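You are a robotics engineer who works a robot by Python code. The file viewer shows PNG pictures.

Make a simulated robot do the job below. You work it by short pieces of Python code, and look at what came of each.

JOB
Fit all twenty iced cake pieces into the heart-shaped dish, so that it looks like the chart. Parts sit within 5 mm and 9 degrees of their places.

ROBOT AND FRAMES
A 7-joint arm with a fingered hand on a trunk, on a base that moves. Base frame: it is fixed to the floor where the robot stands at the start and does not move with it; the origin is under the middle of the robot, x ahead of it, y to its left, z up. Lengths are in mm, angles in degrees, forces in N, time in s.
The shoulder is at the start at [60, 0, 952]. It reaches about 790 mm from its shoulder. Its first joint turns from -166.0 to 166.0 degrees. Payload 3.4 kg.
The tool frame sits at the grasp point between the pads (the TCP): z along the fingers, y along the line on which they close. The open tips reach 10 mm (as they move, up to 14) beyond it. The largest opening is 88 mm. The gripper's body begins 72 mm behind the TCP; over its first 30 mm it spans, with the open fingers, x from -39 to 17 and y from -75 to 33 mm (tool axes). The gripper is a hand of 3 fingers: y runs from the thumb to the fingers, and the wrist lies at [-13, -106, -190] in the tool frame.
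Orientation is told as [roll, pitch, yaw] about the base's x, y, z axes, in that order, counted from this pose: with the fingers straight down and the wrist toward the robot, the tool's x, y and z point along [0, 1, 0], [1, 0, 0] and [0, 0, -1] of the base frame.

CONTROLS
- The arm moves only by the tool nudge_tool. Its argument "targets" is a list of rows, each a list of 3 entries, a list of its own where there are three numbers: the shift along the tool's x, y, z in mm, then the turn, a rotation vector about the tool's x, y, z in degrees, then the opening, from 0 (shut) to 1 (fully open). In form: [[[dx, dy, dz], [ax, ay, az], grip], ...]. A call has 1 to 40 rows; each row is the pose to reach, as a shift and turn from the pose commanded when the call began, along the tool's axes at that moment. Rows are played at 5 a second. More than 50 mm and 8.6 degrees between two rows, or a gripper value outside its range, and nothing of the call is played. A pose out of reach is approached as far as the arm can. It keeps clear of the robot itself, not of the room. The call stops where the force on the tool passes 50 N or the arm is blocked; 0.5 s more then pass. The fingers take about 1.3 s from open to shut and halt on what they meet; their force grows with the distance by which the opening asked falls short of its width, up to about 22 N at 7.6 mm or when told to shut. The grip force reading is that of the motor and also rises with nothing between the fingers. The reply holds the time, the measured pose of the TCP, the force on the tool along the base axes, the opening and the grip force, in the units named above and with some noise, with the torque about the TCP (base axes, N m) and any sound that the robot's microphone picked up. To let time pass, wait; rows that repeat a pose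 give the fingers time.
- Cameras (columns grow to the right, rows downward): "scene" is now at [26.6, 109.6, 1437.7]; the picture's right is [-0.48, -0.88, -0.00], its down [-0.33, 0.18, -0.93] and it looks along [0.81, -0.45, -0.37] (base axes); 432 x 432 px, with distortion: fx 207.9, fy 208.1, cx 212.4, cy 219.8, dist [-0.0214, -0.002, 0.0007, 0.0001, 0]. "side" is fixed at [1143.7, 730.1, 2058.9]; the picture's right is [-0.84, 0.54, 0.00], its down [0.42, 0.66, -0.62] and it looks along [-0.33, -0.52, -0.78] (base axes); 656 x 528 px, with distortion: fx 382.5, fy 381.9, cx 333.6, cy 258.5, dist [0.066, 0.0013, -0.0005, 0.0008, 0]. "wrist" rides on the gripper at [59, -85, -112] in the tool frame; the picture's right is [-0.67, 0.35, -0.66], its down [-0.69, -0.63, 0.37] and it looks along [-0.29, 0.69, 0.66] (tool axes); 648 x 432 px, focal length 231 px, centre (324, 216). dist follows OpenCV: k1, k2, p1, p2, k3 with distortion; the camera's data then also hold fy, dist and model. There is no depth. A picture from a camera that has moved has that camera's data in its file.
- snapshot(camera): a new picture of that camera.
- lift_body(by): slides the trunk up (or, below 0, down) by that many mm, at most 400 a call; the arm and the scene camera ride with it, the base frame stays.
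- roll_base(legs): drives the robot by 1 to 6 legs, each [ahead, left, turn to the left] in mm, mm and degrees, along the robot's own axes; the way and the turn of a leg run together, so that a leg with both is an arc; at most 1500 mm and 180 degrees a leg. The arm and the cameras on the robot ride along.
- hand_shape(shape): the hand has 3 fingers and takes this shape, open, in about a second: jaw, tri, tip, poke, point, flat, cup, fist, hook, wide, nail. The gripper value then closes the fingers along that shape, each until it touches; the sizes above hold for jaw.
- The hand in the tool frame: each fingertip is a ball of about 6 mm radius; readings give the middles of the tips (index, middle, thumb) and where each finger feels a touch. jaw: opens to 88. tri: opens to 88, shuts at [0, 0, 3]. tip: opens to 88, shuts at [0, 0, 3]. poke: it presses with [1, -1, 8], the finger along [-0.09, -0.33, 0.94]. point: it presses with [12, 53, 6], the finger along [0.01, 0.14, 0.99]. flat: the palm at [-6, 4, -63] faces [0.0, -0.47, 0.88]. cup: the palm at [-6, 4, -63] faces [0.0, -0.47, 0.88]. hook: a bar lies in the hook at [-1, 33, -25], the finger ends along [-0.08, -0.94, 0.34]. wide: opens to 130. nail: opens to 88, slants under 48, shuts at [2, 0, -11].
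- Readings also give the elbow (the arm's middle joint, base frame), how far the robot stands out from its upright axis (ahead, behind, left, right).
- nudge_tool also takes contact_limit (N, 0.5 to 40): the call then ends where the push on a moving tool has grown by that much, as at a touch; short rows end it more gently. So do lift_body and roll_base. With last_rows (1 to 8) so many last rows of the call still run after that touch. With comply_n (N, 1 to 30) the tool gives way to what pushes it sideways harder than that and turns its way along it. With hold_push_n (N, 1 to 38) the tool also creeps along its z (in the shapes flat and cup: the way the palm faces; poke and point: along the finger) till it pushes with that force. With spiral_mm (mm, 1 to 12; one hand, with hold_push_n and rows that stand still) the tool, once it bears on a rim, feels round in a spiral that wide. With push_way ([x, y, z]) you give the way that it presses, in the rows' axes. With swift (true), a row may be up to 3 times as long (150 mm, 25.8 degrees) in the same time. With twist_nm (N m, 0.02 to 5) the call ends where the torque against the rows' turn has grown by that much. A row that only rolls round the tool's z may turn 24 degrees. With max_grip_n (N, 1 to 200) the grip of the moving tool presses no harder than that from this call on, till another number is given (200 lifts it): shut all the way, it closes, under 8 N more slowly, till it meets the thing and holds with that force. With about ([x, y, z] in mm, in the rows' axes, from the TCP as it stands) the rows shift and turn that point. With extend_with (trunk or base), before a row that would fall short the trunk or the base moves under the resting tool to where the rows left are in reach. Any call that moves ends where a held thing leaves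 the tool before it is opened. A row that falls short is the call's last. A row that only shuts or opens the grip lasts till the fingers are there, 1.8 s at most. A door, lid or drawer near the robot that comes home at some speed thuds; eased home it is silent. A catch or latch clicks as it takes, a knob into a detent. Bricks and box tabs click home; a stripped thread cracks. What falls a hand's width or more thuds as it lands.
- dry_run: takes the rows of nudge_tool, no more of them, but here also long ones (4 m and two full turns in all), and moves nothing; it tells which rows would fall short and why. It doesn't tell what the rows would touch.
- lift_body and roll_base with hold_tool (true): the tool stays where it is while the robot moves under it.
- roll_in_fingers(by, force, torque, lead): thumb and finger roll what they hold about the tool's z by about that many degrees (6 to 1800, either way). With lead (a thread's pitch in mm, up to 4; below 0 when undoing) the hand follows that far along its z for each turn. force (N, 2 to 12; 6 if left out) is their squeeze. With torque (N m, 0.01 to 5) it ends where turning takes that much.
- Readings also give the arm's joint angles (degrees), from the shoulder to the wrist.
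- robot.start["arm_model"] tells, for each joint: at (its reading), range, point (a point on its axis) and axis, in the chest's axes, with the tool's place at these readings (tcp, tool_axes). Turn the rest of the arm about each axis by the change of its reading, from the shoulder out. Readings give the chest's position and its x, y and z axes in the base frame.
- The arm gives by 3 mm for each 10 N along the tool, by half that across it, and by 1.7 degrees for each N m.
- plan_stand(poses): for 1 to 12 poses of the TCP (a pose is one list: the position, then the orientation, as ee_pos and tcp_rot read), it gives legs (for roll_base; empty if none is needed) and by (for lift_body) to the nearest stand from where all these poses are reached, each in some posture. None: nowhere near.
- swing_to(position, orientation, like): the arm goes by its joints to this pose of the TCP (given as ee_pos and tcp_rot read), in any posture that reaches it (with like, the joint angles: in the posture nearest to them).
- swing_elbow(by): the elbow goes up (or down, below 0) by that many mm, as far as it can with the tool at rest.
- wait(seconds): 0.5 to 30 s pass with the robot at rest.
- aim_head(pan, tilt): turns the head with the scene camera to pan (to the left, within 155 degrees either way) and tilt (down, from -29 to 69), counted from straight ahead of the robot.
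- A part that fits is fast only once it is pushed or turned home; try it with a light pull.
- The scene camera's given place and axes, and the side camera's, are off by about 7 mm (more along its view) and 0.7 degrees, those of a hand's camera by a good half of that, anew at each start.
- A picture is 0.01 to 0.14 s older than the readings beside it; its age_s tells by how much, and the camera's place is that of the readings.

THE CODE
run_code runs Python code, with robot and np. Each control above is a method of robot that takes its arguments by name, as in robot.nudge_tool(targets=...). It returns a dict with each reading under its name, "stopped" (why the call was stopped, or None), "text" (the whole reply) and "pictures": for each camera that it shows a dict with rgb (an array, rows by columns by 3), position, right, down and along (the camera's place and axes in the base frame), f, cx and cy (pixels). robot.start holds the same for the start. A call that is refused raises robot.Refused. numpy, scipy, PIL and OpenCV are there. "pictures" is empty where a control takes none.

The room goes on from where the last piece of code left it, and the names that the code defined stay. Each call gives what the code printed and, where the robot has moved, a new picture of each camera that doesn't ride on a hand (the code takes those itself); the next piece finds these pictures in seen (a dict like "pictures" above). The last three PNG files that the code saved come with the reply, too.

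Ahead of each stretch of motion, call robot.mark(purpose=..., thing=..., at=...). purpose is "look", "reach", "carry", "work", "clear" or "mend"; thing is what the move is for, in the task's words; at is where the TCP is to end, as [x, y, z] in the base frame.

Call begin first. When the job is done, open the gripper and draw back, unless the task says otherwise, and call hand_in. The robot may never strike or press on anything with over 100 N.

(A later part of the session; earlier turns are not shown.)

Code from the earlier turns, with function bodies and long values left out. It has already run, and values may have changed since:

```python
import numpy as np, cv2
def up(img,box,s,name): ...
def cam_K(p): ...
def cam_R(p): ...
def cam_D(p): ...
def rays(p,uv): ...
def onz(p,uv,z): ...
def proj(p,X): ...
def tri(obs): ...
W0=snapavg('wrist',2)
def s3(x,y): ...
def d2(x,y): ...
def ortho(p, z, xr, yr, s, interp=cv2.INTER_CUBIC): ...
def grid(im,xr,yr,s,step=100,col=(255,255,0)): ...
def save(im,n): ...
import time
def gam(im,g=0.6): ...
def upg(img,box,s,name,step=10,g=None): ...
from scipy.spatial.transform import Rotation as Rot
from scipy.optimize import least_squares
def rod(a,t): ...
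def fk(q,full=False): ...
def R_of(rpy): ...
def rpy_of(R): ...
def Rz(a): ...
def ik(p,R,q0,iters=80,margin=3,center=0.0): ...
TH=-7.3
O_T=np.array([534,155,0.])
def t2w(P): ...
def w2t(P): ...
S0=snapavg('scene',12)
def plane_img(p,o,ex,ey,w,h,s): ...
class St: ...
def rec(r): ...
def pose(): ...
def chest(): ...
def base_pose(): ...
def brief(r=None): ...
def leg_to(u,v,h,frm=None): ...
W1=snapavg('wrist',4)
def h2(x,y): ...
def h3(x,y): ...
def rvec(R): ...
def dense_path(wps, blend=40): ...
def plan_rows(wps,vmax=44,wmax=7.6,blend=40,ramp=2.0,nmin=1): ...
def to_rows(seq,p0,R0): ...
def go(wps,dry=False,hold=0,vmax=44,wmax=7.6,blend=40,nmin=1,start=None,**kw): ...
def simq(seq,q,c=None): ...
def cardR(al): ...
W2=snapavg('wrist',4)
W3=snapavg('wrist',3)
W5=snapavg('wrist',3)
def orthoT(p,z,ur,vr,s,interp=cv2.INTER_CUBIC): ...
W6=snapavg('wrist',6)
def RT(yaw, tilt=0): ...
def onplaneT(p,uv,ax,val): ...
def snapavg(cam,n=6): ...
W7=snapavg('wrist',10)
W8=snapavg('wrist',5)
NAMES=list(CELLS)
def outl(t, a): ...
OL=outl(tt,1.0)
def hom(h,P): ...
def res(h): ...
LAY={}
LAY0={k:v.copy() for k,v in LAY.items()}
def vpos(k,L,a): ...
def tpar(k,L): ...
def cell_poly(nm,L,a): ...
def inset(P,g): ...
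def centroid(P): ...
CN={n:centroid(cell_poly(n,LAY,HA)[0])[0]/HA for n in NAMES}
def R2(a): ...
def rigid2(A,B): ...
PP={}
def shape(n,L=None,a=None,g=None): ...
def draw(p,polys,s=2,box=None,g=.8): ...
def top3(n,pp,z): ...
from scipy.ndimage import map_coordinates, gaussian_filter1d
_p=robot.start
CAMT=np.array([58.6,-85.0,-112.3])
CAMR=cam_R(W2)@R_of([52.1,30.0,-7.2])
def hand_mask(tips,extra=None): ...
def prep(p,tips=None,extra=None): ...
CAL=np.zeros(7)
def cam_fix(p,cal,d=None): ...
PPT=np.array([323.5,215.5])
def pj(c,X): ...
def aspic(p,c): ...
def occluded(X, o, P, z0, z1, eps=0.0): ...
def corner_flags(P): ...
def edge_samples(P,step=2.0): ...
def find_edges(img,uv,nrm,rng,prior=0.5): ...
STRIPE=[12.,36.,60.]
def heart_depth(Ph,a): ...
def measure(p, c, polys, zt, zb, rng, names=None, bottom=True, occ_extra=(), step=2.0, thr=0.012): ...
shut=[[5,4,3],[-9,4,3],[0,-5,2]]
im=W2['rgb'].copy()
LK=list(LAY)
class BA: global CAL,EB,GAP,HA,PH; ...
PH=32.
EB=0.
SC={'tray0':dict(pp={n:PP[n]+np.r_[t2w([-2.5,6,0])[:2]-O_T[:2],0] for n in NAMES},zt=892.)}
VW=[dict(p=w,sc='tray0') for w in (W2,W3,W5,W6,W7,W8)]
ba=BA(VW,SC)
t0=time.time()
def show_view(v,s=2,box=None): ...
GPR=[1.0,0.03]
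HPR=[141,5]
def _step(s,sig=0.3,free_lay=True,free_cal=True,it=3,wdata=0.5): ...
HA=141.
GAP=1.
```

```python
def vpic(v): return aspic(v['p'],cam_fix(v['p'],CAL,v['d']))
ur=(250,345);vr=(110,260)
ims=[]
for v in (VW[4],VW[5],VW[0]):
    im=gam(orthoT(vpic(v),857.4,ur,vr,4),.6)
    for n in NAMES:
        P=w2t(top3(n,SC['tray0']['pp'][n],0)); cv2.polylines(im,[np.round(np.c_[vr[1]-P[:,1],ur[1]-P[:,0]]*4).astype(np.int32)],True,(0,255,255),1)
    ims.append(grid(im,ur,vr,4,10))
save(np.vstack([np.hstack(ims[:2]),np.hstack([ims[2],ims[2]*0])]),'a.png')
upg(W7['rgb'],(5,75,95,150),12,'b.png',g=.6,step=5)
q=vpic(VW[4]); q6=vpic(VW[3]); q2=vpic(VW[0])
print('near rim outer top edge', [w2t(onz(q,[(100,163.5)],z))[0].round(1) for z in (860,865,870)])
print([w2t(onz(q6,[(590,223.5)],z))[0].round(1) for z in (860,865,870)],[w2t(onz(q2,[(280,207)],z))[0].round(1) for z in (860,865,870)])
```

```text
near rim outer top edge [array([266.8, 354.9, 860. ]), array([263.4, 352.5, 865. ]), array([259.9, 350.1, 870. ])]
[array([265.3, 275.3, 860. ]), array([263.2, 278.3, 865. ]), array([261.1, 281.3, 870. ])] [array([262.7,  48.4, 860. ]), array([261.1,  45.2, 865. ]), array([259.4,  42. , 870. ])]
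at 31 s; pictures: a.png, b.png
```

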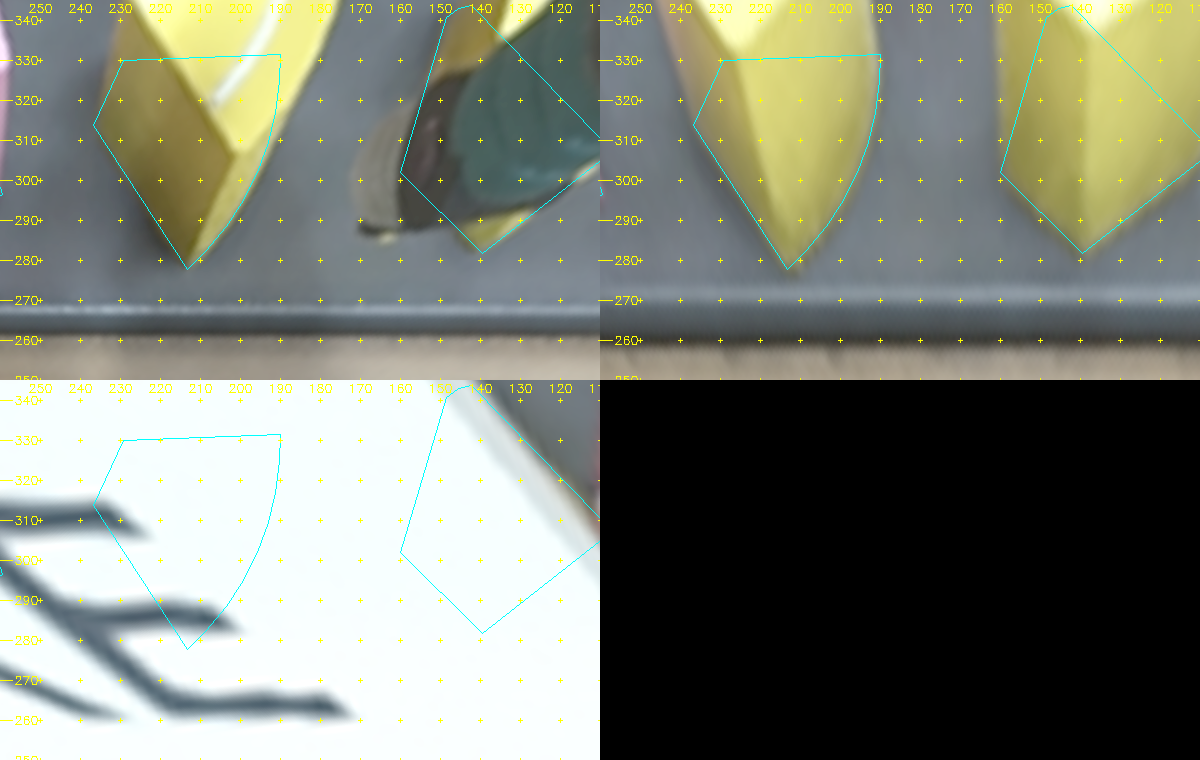

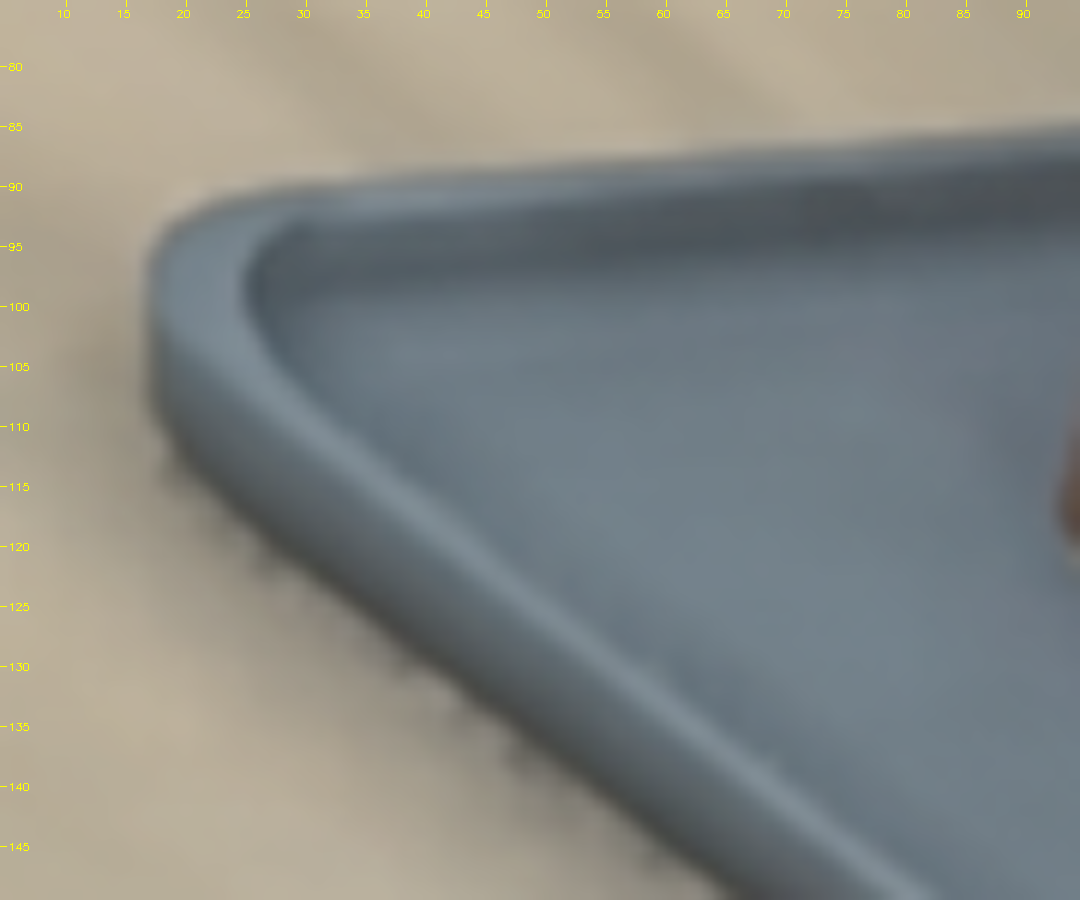

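```python
Rp=RT(0,5)
r=go([(t2w([258,178,912]),Rp,0.14),(t2w([263.5,180,878]),Rp,0.13)],blend=25); brief(); print(r['fingertips'])
W9=prep(snapavg('wrist',4)); up(W9['rgb'],(0,0,648,432),2,'a.png')
r=go([(t2w([263.5,180,862]),Rp,0.13)],vmax=2.5,contact_limit=2.5); brief(); print(r['text'])
W10=prep(snapavg('wrist',4)); up(W10['rgb'],(200,150,450,400),4,'b.png')
```

```text
t 32.7 stop None ee(T) [262.5 180.7 877.8] rot [-0.3, -4.9, -7.3] F [0.8, 0.6, -0.9] open 11.8 0.1 q [-32.2, 55.1, -15.0, 75.0, -25.1, 14.1, 50.1] chest(T) [-373.7  -19.3 1102.1] hd -0.01
[[4.7, 11.5, 3.0], [-9.7, 12.5, 2.7], [0.1, -12.3, 1.9]]
t 35.8 stop stopped in row 9: the force on the tool changed by as much as was asked; the commanded pose now lies on the row's line, as far along as the tool got ee(T) [263.5 179.1 863.7] rot [0.4, -5.2, -7.4] F [-0.2, 0.4, 1.8] open 11.9 0.1 q [-32.5, 57.3, -16.0, 74.7, -24.8, 12.0, 51.1] chest(T) [-373.8  -19.3 1102.1] hd -0.0
time: 35.8
ee_pos: [818.1, 299.2, 863.7]
tcp_rot: [0.4, -5.2, -7.4]
wrist_force: [-0.2, 0.4, 1.8]
torque: [-0.01, -0.04, -0.01]
opening: 11.9
finger_force: 0.1
shape: jaw
fingertips: [[4.7, 11.5, 3.0], [-9.7, 12.5, 2.7], [0.1, -12.3, 1.9]]
touch: [[8.0, 13.2, 9.7], -, -]
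joint angles: [-32.5, 57.3, -16.0, 74.7, -24.8, 12.0, 51.1]
elbow: [438.2, 265.9, 1214.7]
joints allow a turn about the tool's z of: [50.0, -80.0]
trunk travel left (down, up): [-576.0, 14.0]
robot x, y, heading: [157.7, 182.9, -7.4]
stands out: [682.0, 261.0, 276.0, 276.0]
chest position: [160.8, 183.3, 1102.1]
chest axes: [[0.9919, -0.1271, 0.0001], [0.1271, 0.9919, -0.0009], [0.0, 0.001, 1.0]]
head pan, tilt: [-10.1, 51.9]
stopped in row 9: the force on the tool changed by as much as was asked; the commanded pose now lies on the row's line, as far along as the tool got
at 36 s; pictures: scene, side, a.png, b.png
```

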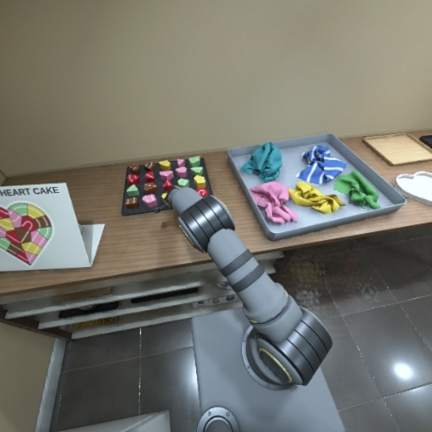

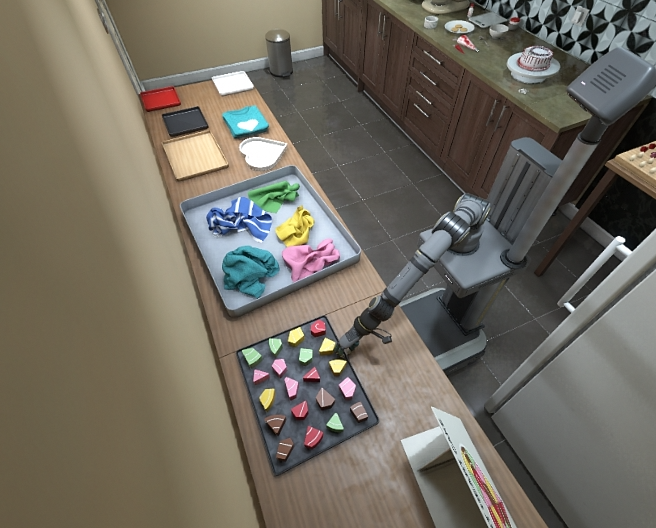

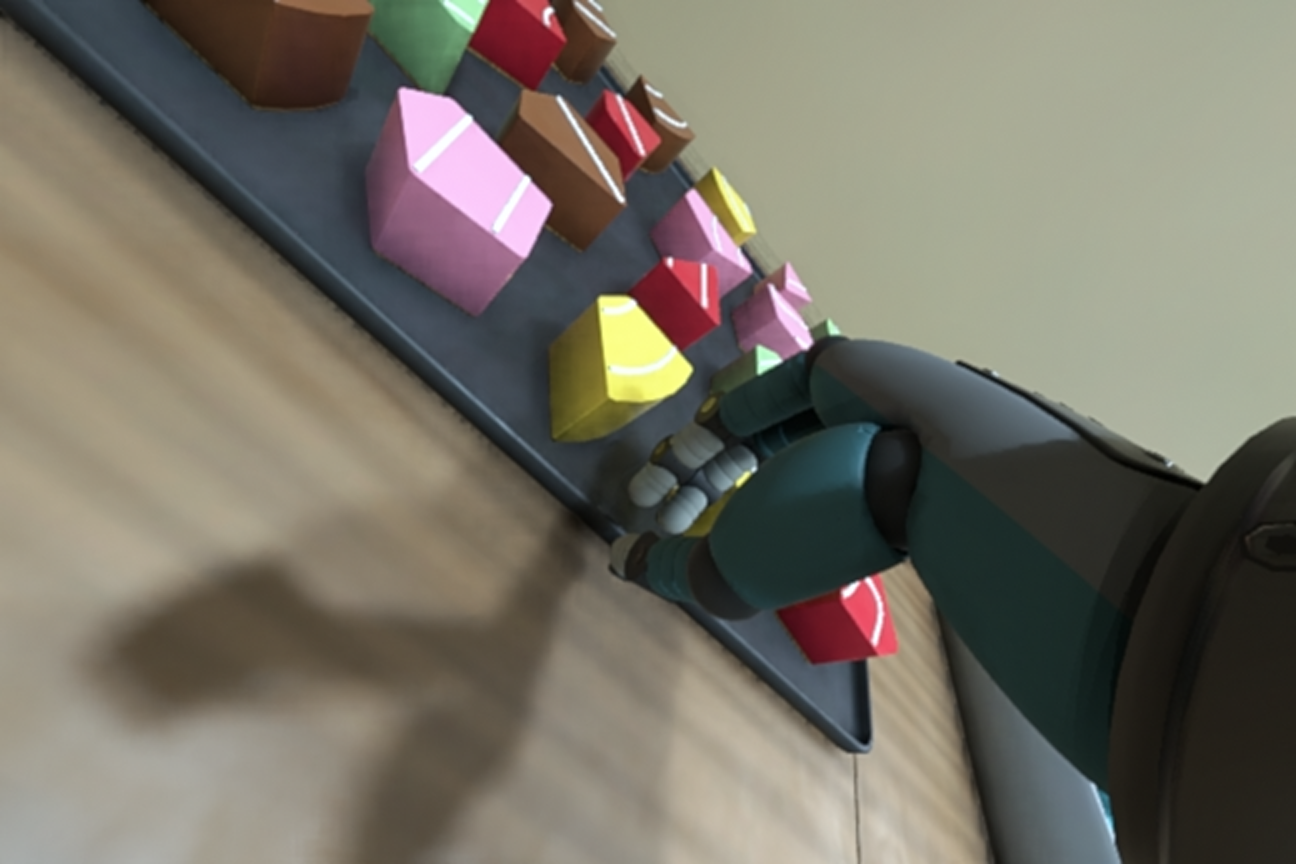

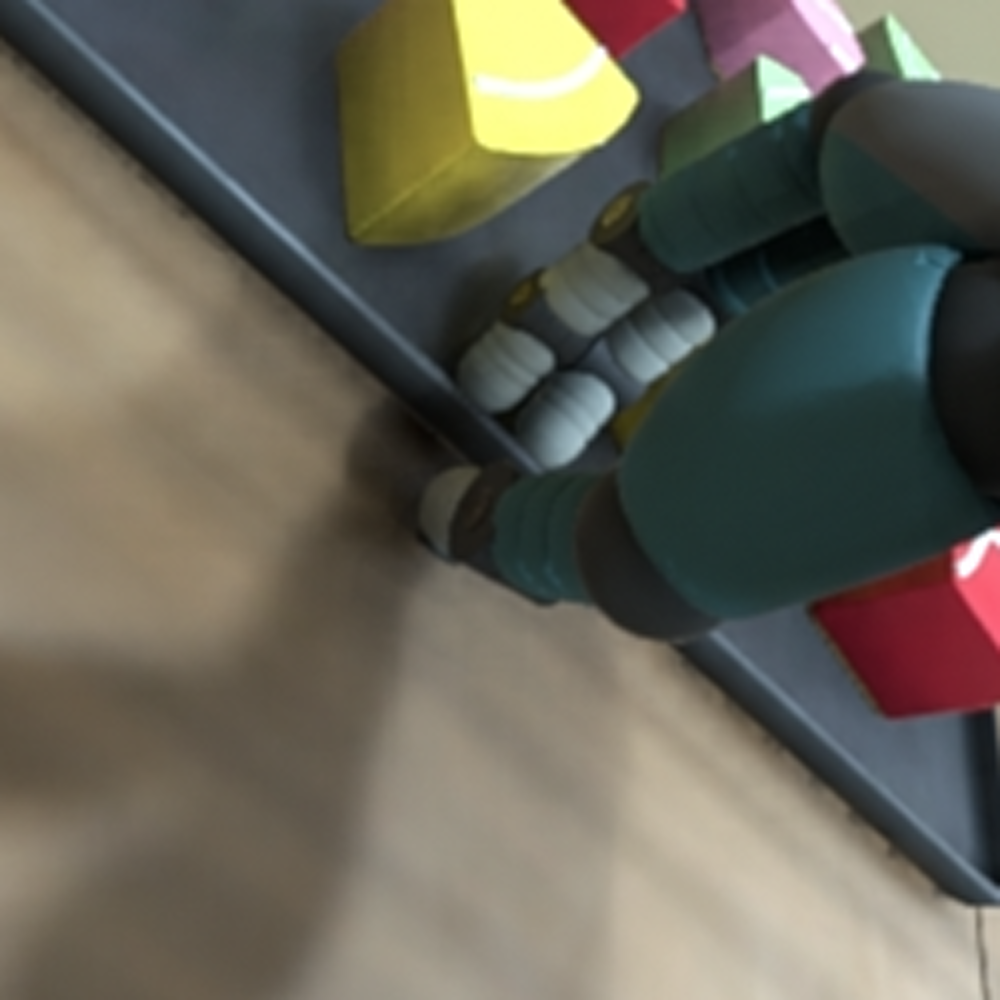

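```python
p,R=pose()
r=go([(p,R,0.0)],max_grip_n=12); brief(); print(r.get('touch'),r['fingertips'])
robot.mark(purpose='work',thing='the tray of cake pieces, drawn forward into reach',at=t2w([45,146,864]).round(0).tolist())
r=go([(t2w([238,175,863.8]),Rp,0.0)],vmax=4,contact_limit=14); brief(); print(r.get('touch'),r['fingertips'])
W11=prep(snapavg('wrist',4)); up(W11['rgb'],(0,0,648,432),2,'a.png')
```

```text
t 37.4 stop None ee(T) [263.6 178.9 863.3] rot [0.3, -5.1, -7.4] F [1.0, -0.3, -0.1] open 8.5 11.9 q [-32.5, 57.3, -15.9, 74.7, -24.8, 12.1, 51.0] chest(T) [-373.6  -19.3 1102.1] hd -0.01
[[5.2, 4.4, 1.9], [-9.5, 3.8, 1.8], [1.3, 2.2, 0.6]] [[4.6, 8.4, 1.8], [-9.5, 9.1, 2.2], [0.5, -3.1, 0.0]]
t 39.5 stop None ee(T) [242.5 176.2 863.3] rot [0.4, -5.2, -7.4] F [3.4, 0.2, 0.2] open 5.9 11.7 q [-37.5, 53.4, -20.6, 83.6, -24.6, 7.9, 53.9] chest(T) [-373.2  -19.2 1102.1] hd -0.01
[[5.1, 5.0, 2.6], [-7.1, 4.6, 2.7], [1.9, 2.1, 1.8]] [[5.3, 9.4, 3.1], [-9.4, 9.3, 3.2], [1.1, -1.2, 0.2]]
at 39 s; pictures: scene, side, a.png
```

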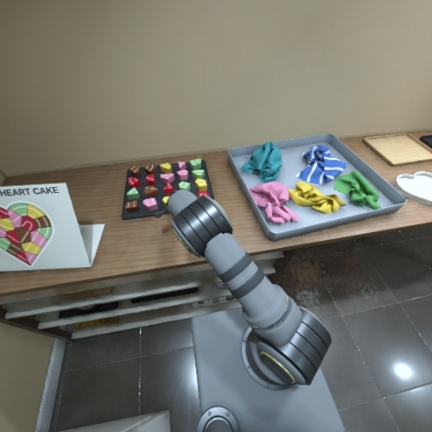

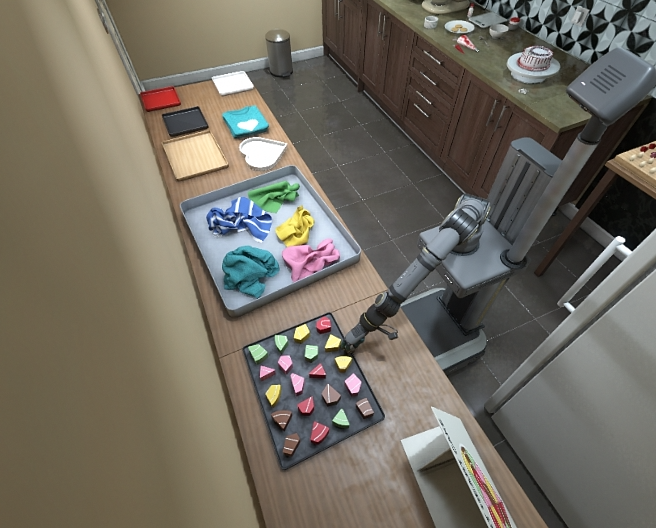

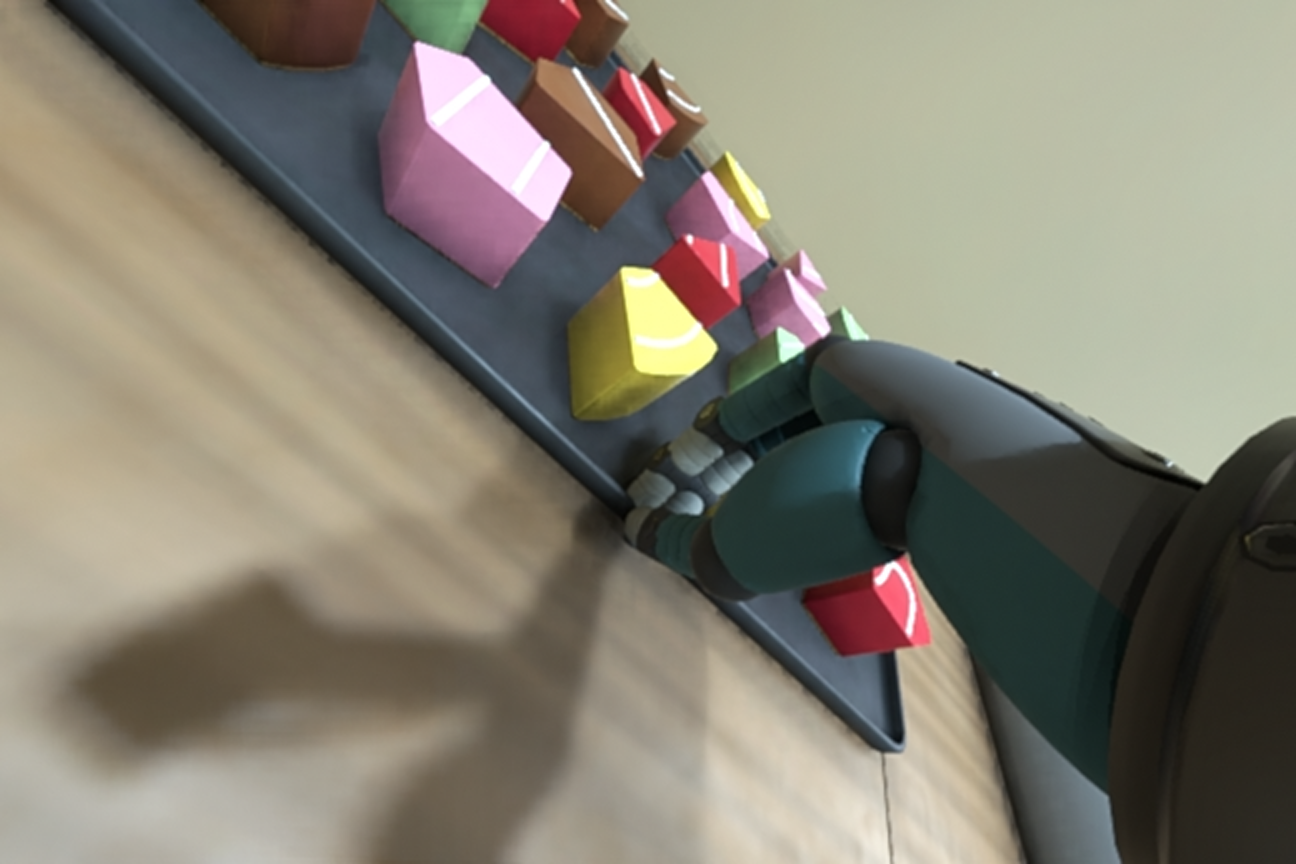

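```python
p,R=pose()
r=go([(t2w([48,146,863.3]),R,0.0)],vmax=14); brief(); print(r.get('touch'),r['fingertips'])
W12=prep(snapavg('wrist',4)); up(W12['rgb'],(0,0,648,432),2,'a.png')
D1=snapavg('side',8); ur=(-30,450);vr=(-200,550); save(grid(orthoT(D1,887,ur,vr,1.8),ur,vr,1.8,50),'b.png')
```

```text
t 43.1 stop stopped in row 17: the held thing left the tool; the commanded pose is now the measured one ee(T) [ 64.4 148.1 868.7] rot [0.3, -5.3, -7.4] F [-5.2, -0.4, 3.7] open 4.5 11.5 q [-81.1, 41.0, -51.9, 130.6, -10.7, -11.5, 57.7] chest(T) [-375.7  -19.2 1102. ] hd 0.0
[None, None, [-2.0, -2.3, 5.7]] [[3.9, 2.6, 1.6], [-9.1, 5.1, 1.8], [-0.2, -1.3, 0.8]]
at 43 s; pictures: scene, side, a.png, b.png
```

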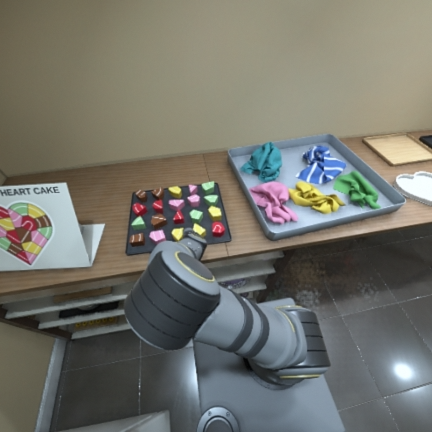

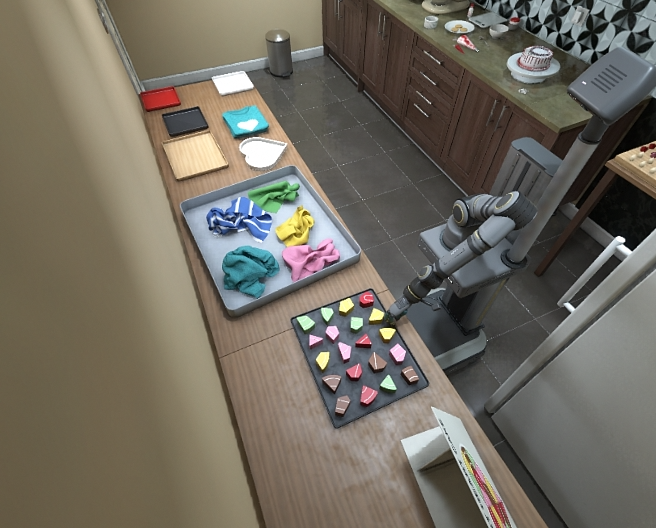

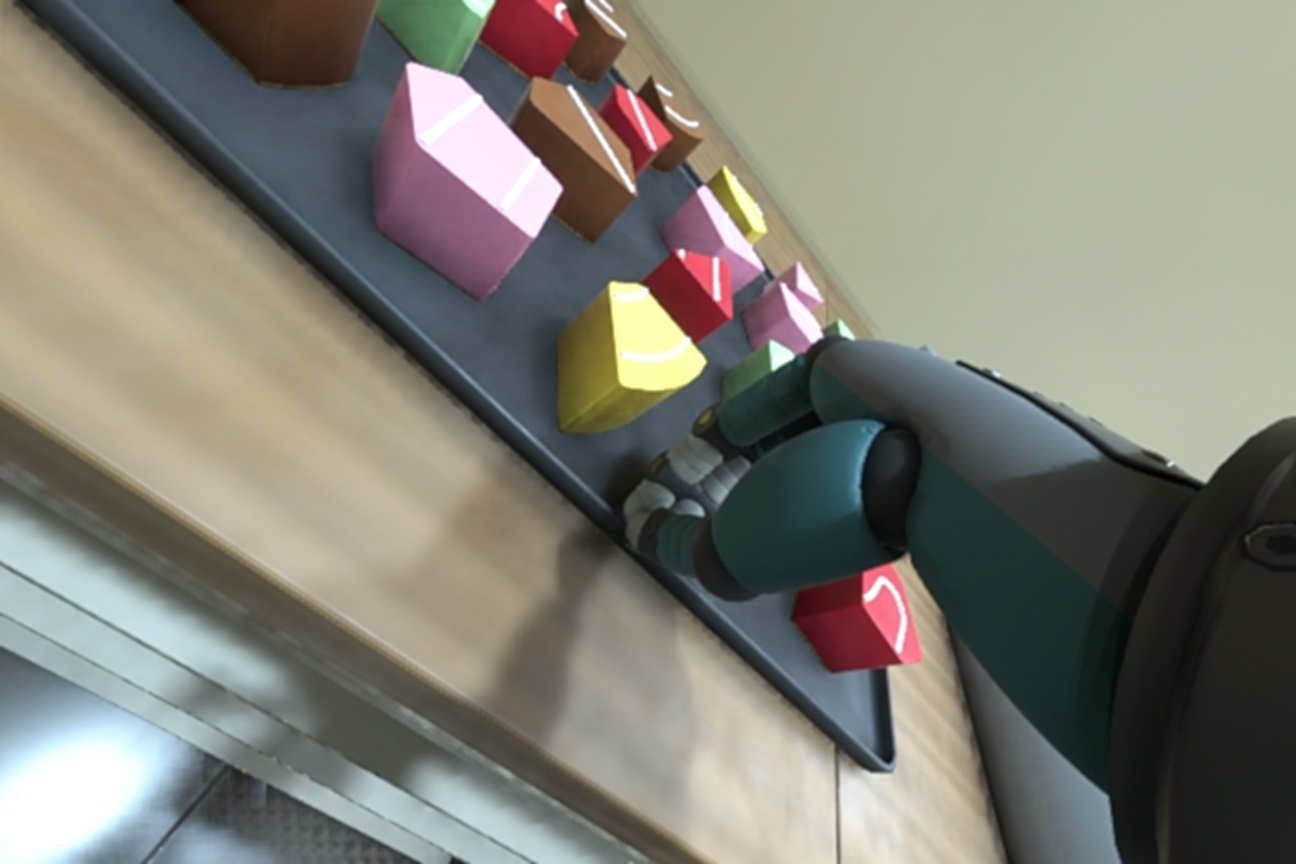

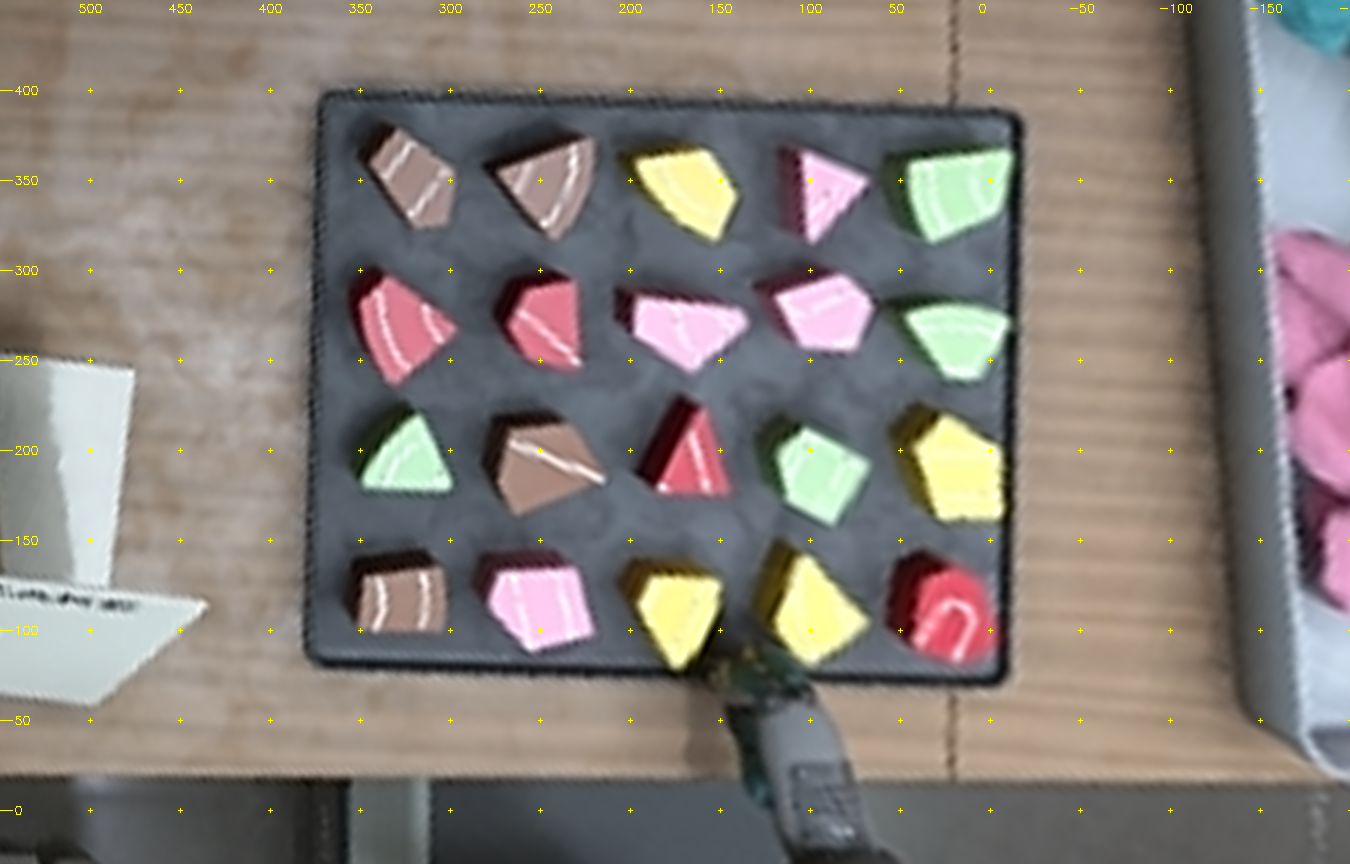

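```python
ur=(-20,320);vr=(-1180,-820)
a=grid(orthoT(D1,878,ur,vr,2),ur,vr,2,50); b=grid(orthoT(S0,878,ur,vr,2),ur,vr,2,50)
save(np.hstack([a,b]),'a.png')
upg(W0['rgb'],(400,265,500,360),9,'b.png')
# add the views W9, W10 and the touched floor height to the fit
VW+= [dict(p=W9,sc='tray0'),dict(p=W10,sc='tray0')]
SC['tray0']['zprior']=(855.5+31.3,0.5); ba=BA(VW,SC); ba.fsd=0.01; ba.pack()
for rng,sig,fl in ((4,1,0),(2.5,.5,1),(1.5,.3,1),(1.5,.3,1)):
    ba.meas(rng); print(ba.step(sig,bool(fl),wdata=.25),CAL,np.round([HA,GAP,PH,EB,SC['tray0']['zt']],2))
for v in VW: print(v['d'],len(v['A']['f']))
print(np.sqrt(np.diag(ba.cov))[:11])
```

```text
[0.21, 0.21, 0.17, 0.21, 0.2, 0.23, 0.2, 0.24] [-4.12  2.42  3.69 -0.15  0.11 -0.4  -0.  ] [144.23   0.99  31.32   0.06 887.18]
[0.19, 0.23, 0.19, 0.21, 0.18, 0.19, 0.17, 0.19] [-4.56  1.6   4.04 -0.15  0.09 -0.39 -0.  ] [143.78   0.98  31.25   0.13 887.22]
[0.14, 0.18, 0.15, 0.18, 0.14, 0.16, 0.12, 0.15] [-4.63  0.84  4.41 -0.14  0.09 -0.36 -0.  ] [143.35   0.98  31.25   0.18 887.26]
[0.14, 0.18, 0.15, 0.17, 0.13, 0.16, 0.13, 0.15] [-4.78  0.5   4.54 -0.14  0.08 -0.37 -0.  ] [143.42   0.98  31.25   0.18 887.22]
[ 0.42 -0.25 -0.3  -0.03  0.01 -0.01] 1073
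[ 0.06 -0.39  0.1   0.05  0.04  0.03] 390
[-0.53 -0.1   0.63 -0.07 -0.02 -0.01] 871
[-0.24 -0.25 -0.63 -0.07  0.06  0.  ] 689
[ 0.67  0.98 -0.95 -0.04 -0.04  0.05] 840
[ 0.42  0.15  0.91  0.03  0.02 -0.04] 1179
[-0.58  0.11 -0.33  0.11  0.01  0.05] 767
[-0.26 -0.29 -0.51 -0.04  0.03  0.04] 717
[0.74 1.47 1.09 0.07 0.06 0.08 0.01 0.38 0.03 0.07 0.02]
at 43 s; pictures: a.png, b.png
```

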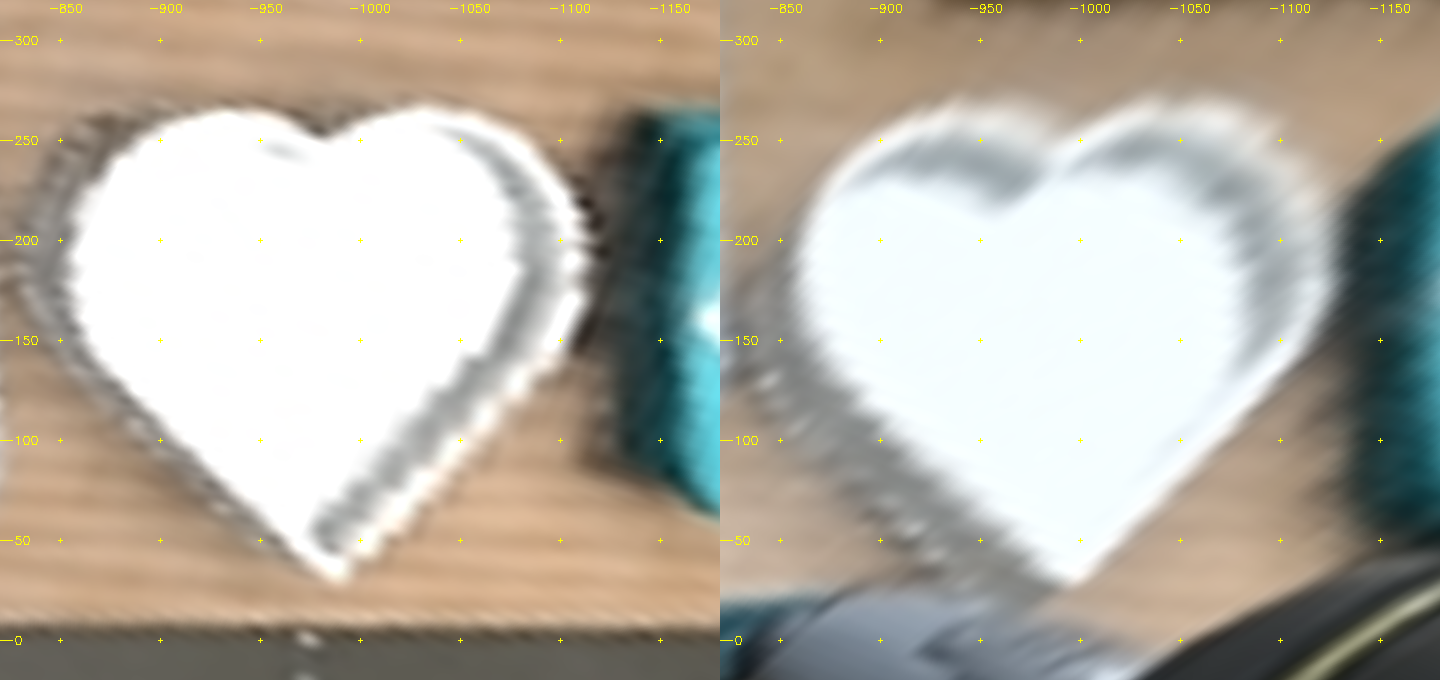

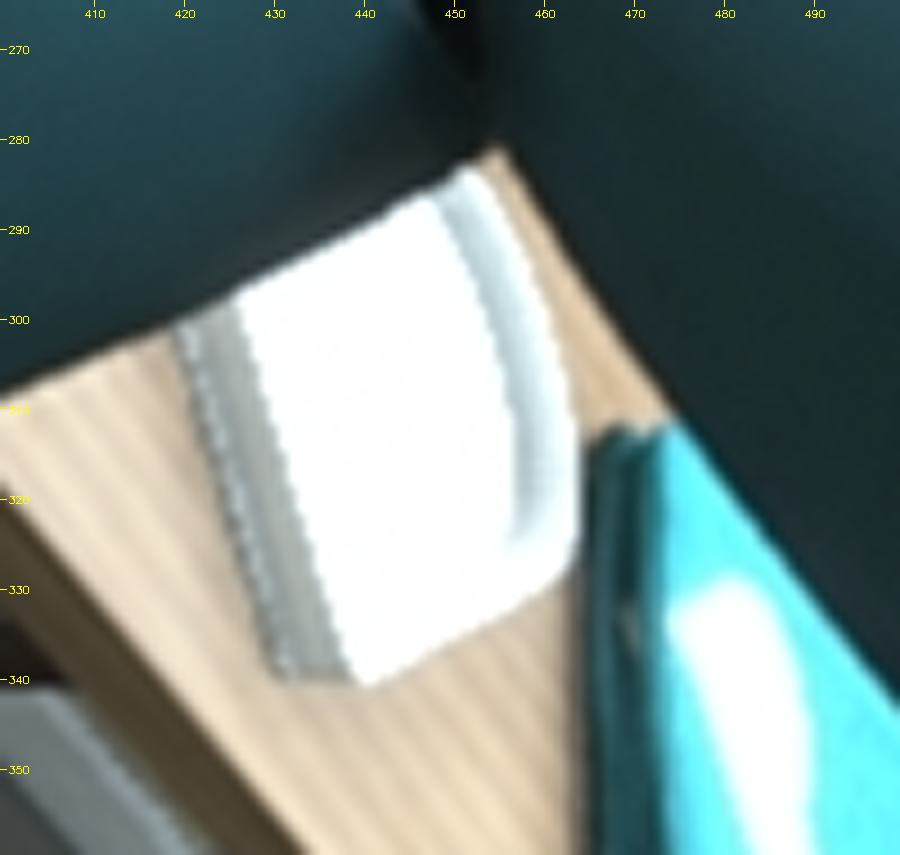

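```python
# new tray pose from W12: rigid motion of all pieces
def moved(pp,c0,c1,dth): return {n:np.r_[R2(dth)@(v[:2]-c0)+c1,v[2]+dth] for n,v in pp.items()}
SC['tray1']=dict(pp=moved(SC['tray0']['pp'],t2w([264,180,0])[:2],t2w([62,147,0])[:2],-1.5),zt=887.2,zprior=(886.8,.5))
def fit_rigid(p,pp,zt,rngs=(6,4,2.5,1.5),d=None):
    SH={n:shape(n) for n in pp}; c=cam_fix(p,CAL,d); c0=np.mean([v[:2] for v in pp.values()],0); x=np.zeros(3)
    for rng in rngs:
        q=moved(pp,c0,c0+x[:2],x[2]); polys={n:(SH[n]@R2(q[n][2]).T+q[n][:2],SH[n]) for n in q}
        m=measure(p,c,polys,{n:zt for n in q},{n:zt-PH for n in q},rng)
        X0=np.vstack([np.c_[(lambda P:P[a['i']]+(np.roll(P,-1,0)-P)[a['i']]*a['f'][:,None])(SH[a['n']])@R2(pp[a['n']][2]).T+pp[a['n']][:2],np.full(len(a['f']),zt-PH*(1-a['lev']))] for a in m])
        uv=np.vstack([a['uv'] for a in m]); nr=np.vstack([a['nr'] for a in m]); w=np.concatenate([a['w'] for a in m])
        f=lambda x:w*((pj(c,np.c_[(X0[:,:2]-c0)@R2(x[2]).T+c0+x[:2],X0[:,2]])-uv)*nr).sum(1)
        s=least_squares(f,x,loss='cauchy',f_scale=rng/4); x=s.x
    return moved(pp,c0,c0+x[:2],x[2]),x,np.median(np.abs(s.fun))
SC['tray1']['pp'],x,e=fit_rigid(W12,SC['tray1']['pp'],887.2); print(x,e)
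TP=SC['tray1']['pp']
save(draw(aspic(W12,cam_fix(W12,CAL)),[(top3(n,TP[n],887.2),(0,255,255)) for n in NAMES]),'a.png')
DISH=np.r_[t2w([40,-987,0])[:2],TH-90+1.0]    # heart frame -> world: origin at the inner tip
def target(n): return np.r_[DISH[:2]+R2(DISH[2])@(CN[n]*HA),DISH[2]]
def wrap(a): return (np.asarray(a)+180)%360-180
def pdist(P,Q):
    # signed distance of points Q to ccw convex polygon P, and the nearest points
    E=np.roll(P,-1,0)-P; L2=(E*E).sum(1); t=np.clip(((Q[:,None]-P[None])*E[None]).sum(2)/L2,0,1)
    C=P[None]+t[...,None]*E[None]; d=np.linalg.norm(Q[:,None]-C,axis=2); j=d.argmin(1); ar=np.arange(len(Q))
    ins=((E[None,:,0]*(Q[:,None,1]-P[None,:,1])-E[None,:,1]*(Q[:,None,0]-P[None,:,0]))>0).all(1)
    return d[ar,j]*np.where(ins,-1,1),C[ar,j]
def ball_contacts(P,xs,sgn,r=6.0):
    # P in grasp axes (a lateral, b along the pinch); ball comes from sgn*inf along b
    N=400; cs=np.r_[0,np.cumsum(np.linalg.norm(np.roll(P,-1,0)-P,axis=1))]; s=np.linspace(0,cs[-1],N,endpoint=False)
    Pc=np.vstack([P,P[:1]]); B=np.vstack([np.c_[np.interp(s,cs,Pc[:,0]),np.interp(s,cs,Pc[:,1])],P])
    dx=xs[:,None]-B[None,:,0]; h=np.where(np.abs(dx)<r,sgn*B[None,:,1]+np.sqrt(np.maximum(r*r-dx*dx,0)),-1e3)
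    j=h.argmax(1); ar=np.arange(len(xs))
    return sgn*h[ar,j],np.degrees(np.arcsin(np.clip(dx[ar,j]/r,-1,1))),h[ar,j]>-500
XI,XM=4.9,-9.1
def grasps(n):
    P=shape(n); com=centroid(P)[0]; out=[]; offs=np.arange(-16,16.1,1.0)
    for ph in np.arange(0,360,3.):
        ey=np.array([np.cos(np.radians(ph)),np.sin(np.radians(ph))]); ex=np.array([-ey[1],ey[0]])   # tool y, tool x (left of y, seen from above)
        Q=np.c_[(P-com)@ex,(P-com)@ey]
        y1,a1,k1=ball_contacts(Q,offs+XI,1); y2,a2,k2=ball_contacts(Q,offs+XM,1); y3,a3,k3=ball_contacts(Q,offs,-1)
        am=(a1+a2)/2; sp=(a1-a2)/2
        q=np.maximum(np.abs(a3),np.abs(am)*1.15)+0.35*np.abs(a3+am)+0.3*np.abs(sp)+np.maximum(0,np.maximum(np.abs(a1),np.abs(a2))-32)*.6
        q=np.where(k1&k2&k3,q,200)
        qr=np.array([q[max(0,i-2):i+3].max() for i in range(len(q))])*.7+q*.3+np.abs(offs-1)*0.6+np.maximum(0,np.abs(offs-1)-8)*1.5
        for i in np.argsort(qr)[:7]:
            if qr[i]<48:
                yf=(y1[i]+y2[i])/2; mid=(yf+y3[i])/2
                out.append(dict(ph=ph,c=com+ex*offs[i]+ey*mid,w=yf-y3[i]-12,q=qr[i],ex=ex,ey=ey,ang=(round(a1[i]),round(a2[i]),round(a3[i])),off=offs[i],
                    half=max(y1[i],y2[i])-mid,tips=np.array([[XI,y1[i]-mid],[XM,y2[i]-mid],[0,y3[i]-mid]])))
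    return out
GR={n:grasps(n) for n in NAMES}
for n in NAMES:
    g=min(GR[n],key=lambda g:g['q']); print(n,len(GR[n]),'best',round(g['q'],1),g['ph'],round(g['w']),g['ang'],g['off'],'turn',round(float(wrap(DISH[2]-TP[n][2]))),w2t(np.r_[TP[n][:2],0])[:2].round(0))
for nm,ob in {'teal top':[(vpic(VW[0]),h2(1150,20)),(aspic(W1,cam_fix(W1,CAL)),h2(780,280))]}.items():
    X,e=tri(ob);print(nm,w2t(X).round(1),e)
```

```text
[0.86 3.07 0.11] 0.2824675782236668
LB1 489 best 24.5 123.0 52 (-2, -10, 0) 1.0 turn 136 [350. 255.]
LR1 626 best 6.8 177.0 49 (-4, 0, -1) 3.0 turn -136 [269. 338.]
LG1 593 best 17.6 255.0 41 (7, 6, 9) 1.0 turn -30 [344.  29.]
LY1 626 best 3.1 96.0 42 (0, 0, 0) 2.0 turn 54 [110. 110.]
LP1 718 best 17.8 27.0 39 (8, 7, 10) 1.0 turn -69 [277. 101.]
LY2 525 best 12.9 24.0 37 (-6, -6, -4) 1.0 turn -13 [345. 178.]
LR2 615 best 10.0 180.0 36 (26, -26, 1) 2.0 turn -2 [269. 256.]
LG2 710 best 6.3 321.0 41 (-3, -2, -1) 1.0 turn -102 [189. 105.]
LB2 692 best 19.1 111.0 35 (27, -19, -4) 2.0 turn 84 [349. 331.]
LR3 241 best 19.8 117.0 50 (-1, 1, 0) 3.0 turn -151 [198. 175.]
RP1 555 best 21.7 354.0 37 (14, -19, -6) 5.0 turn 98 [270. 181.]
RG1 558 best 4.6 96.0 41 (6, -7, 1) 1.0 turn 13 [264.  29.]
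RY1 617 best 5.0 228.0 42 (-1, -1, -1) 0.0 turn 73 [112. 184.]
RB1 588 best 5.5 180.0 47 (-3, -1, 0) 3.0 turn 7 [115. 336.]
RG2 471 best 10.9 327.0 42 (3, -9, -1) -2.0 turn -172 [196. 333.]
RR1 784 best 7.0 279.0 52 (4, 4, 3) 2.0 turn -17 [108.  32.]
RB2 636 best 7.1 276.0 53 (4, 5, 0) 1.0 turn -112 [193. 256.]
RP2 738 best 14.1 219.0 44 (4, 6, 6) 2.0 turn -59 [114. 259.]
RY2 734 best 17.0 54.0 43 (-5, -7, -9) 2.0 turn 45 [190.  30.]
RP3 253 best 22.4 63.0 47 (-1, 1, -1) -3.0 turn -2 [342. 103.]
teal top [ 511.4 -308.5  963.3] [array([-3.4,  1.4]), array([0.9, 0.5])]
at 43 s; pictures: a.png
```

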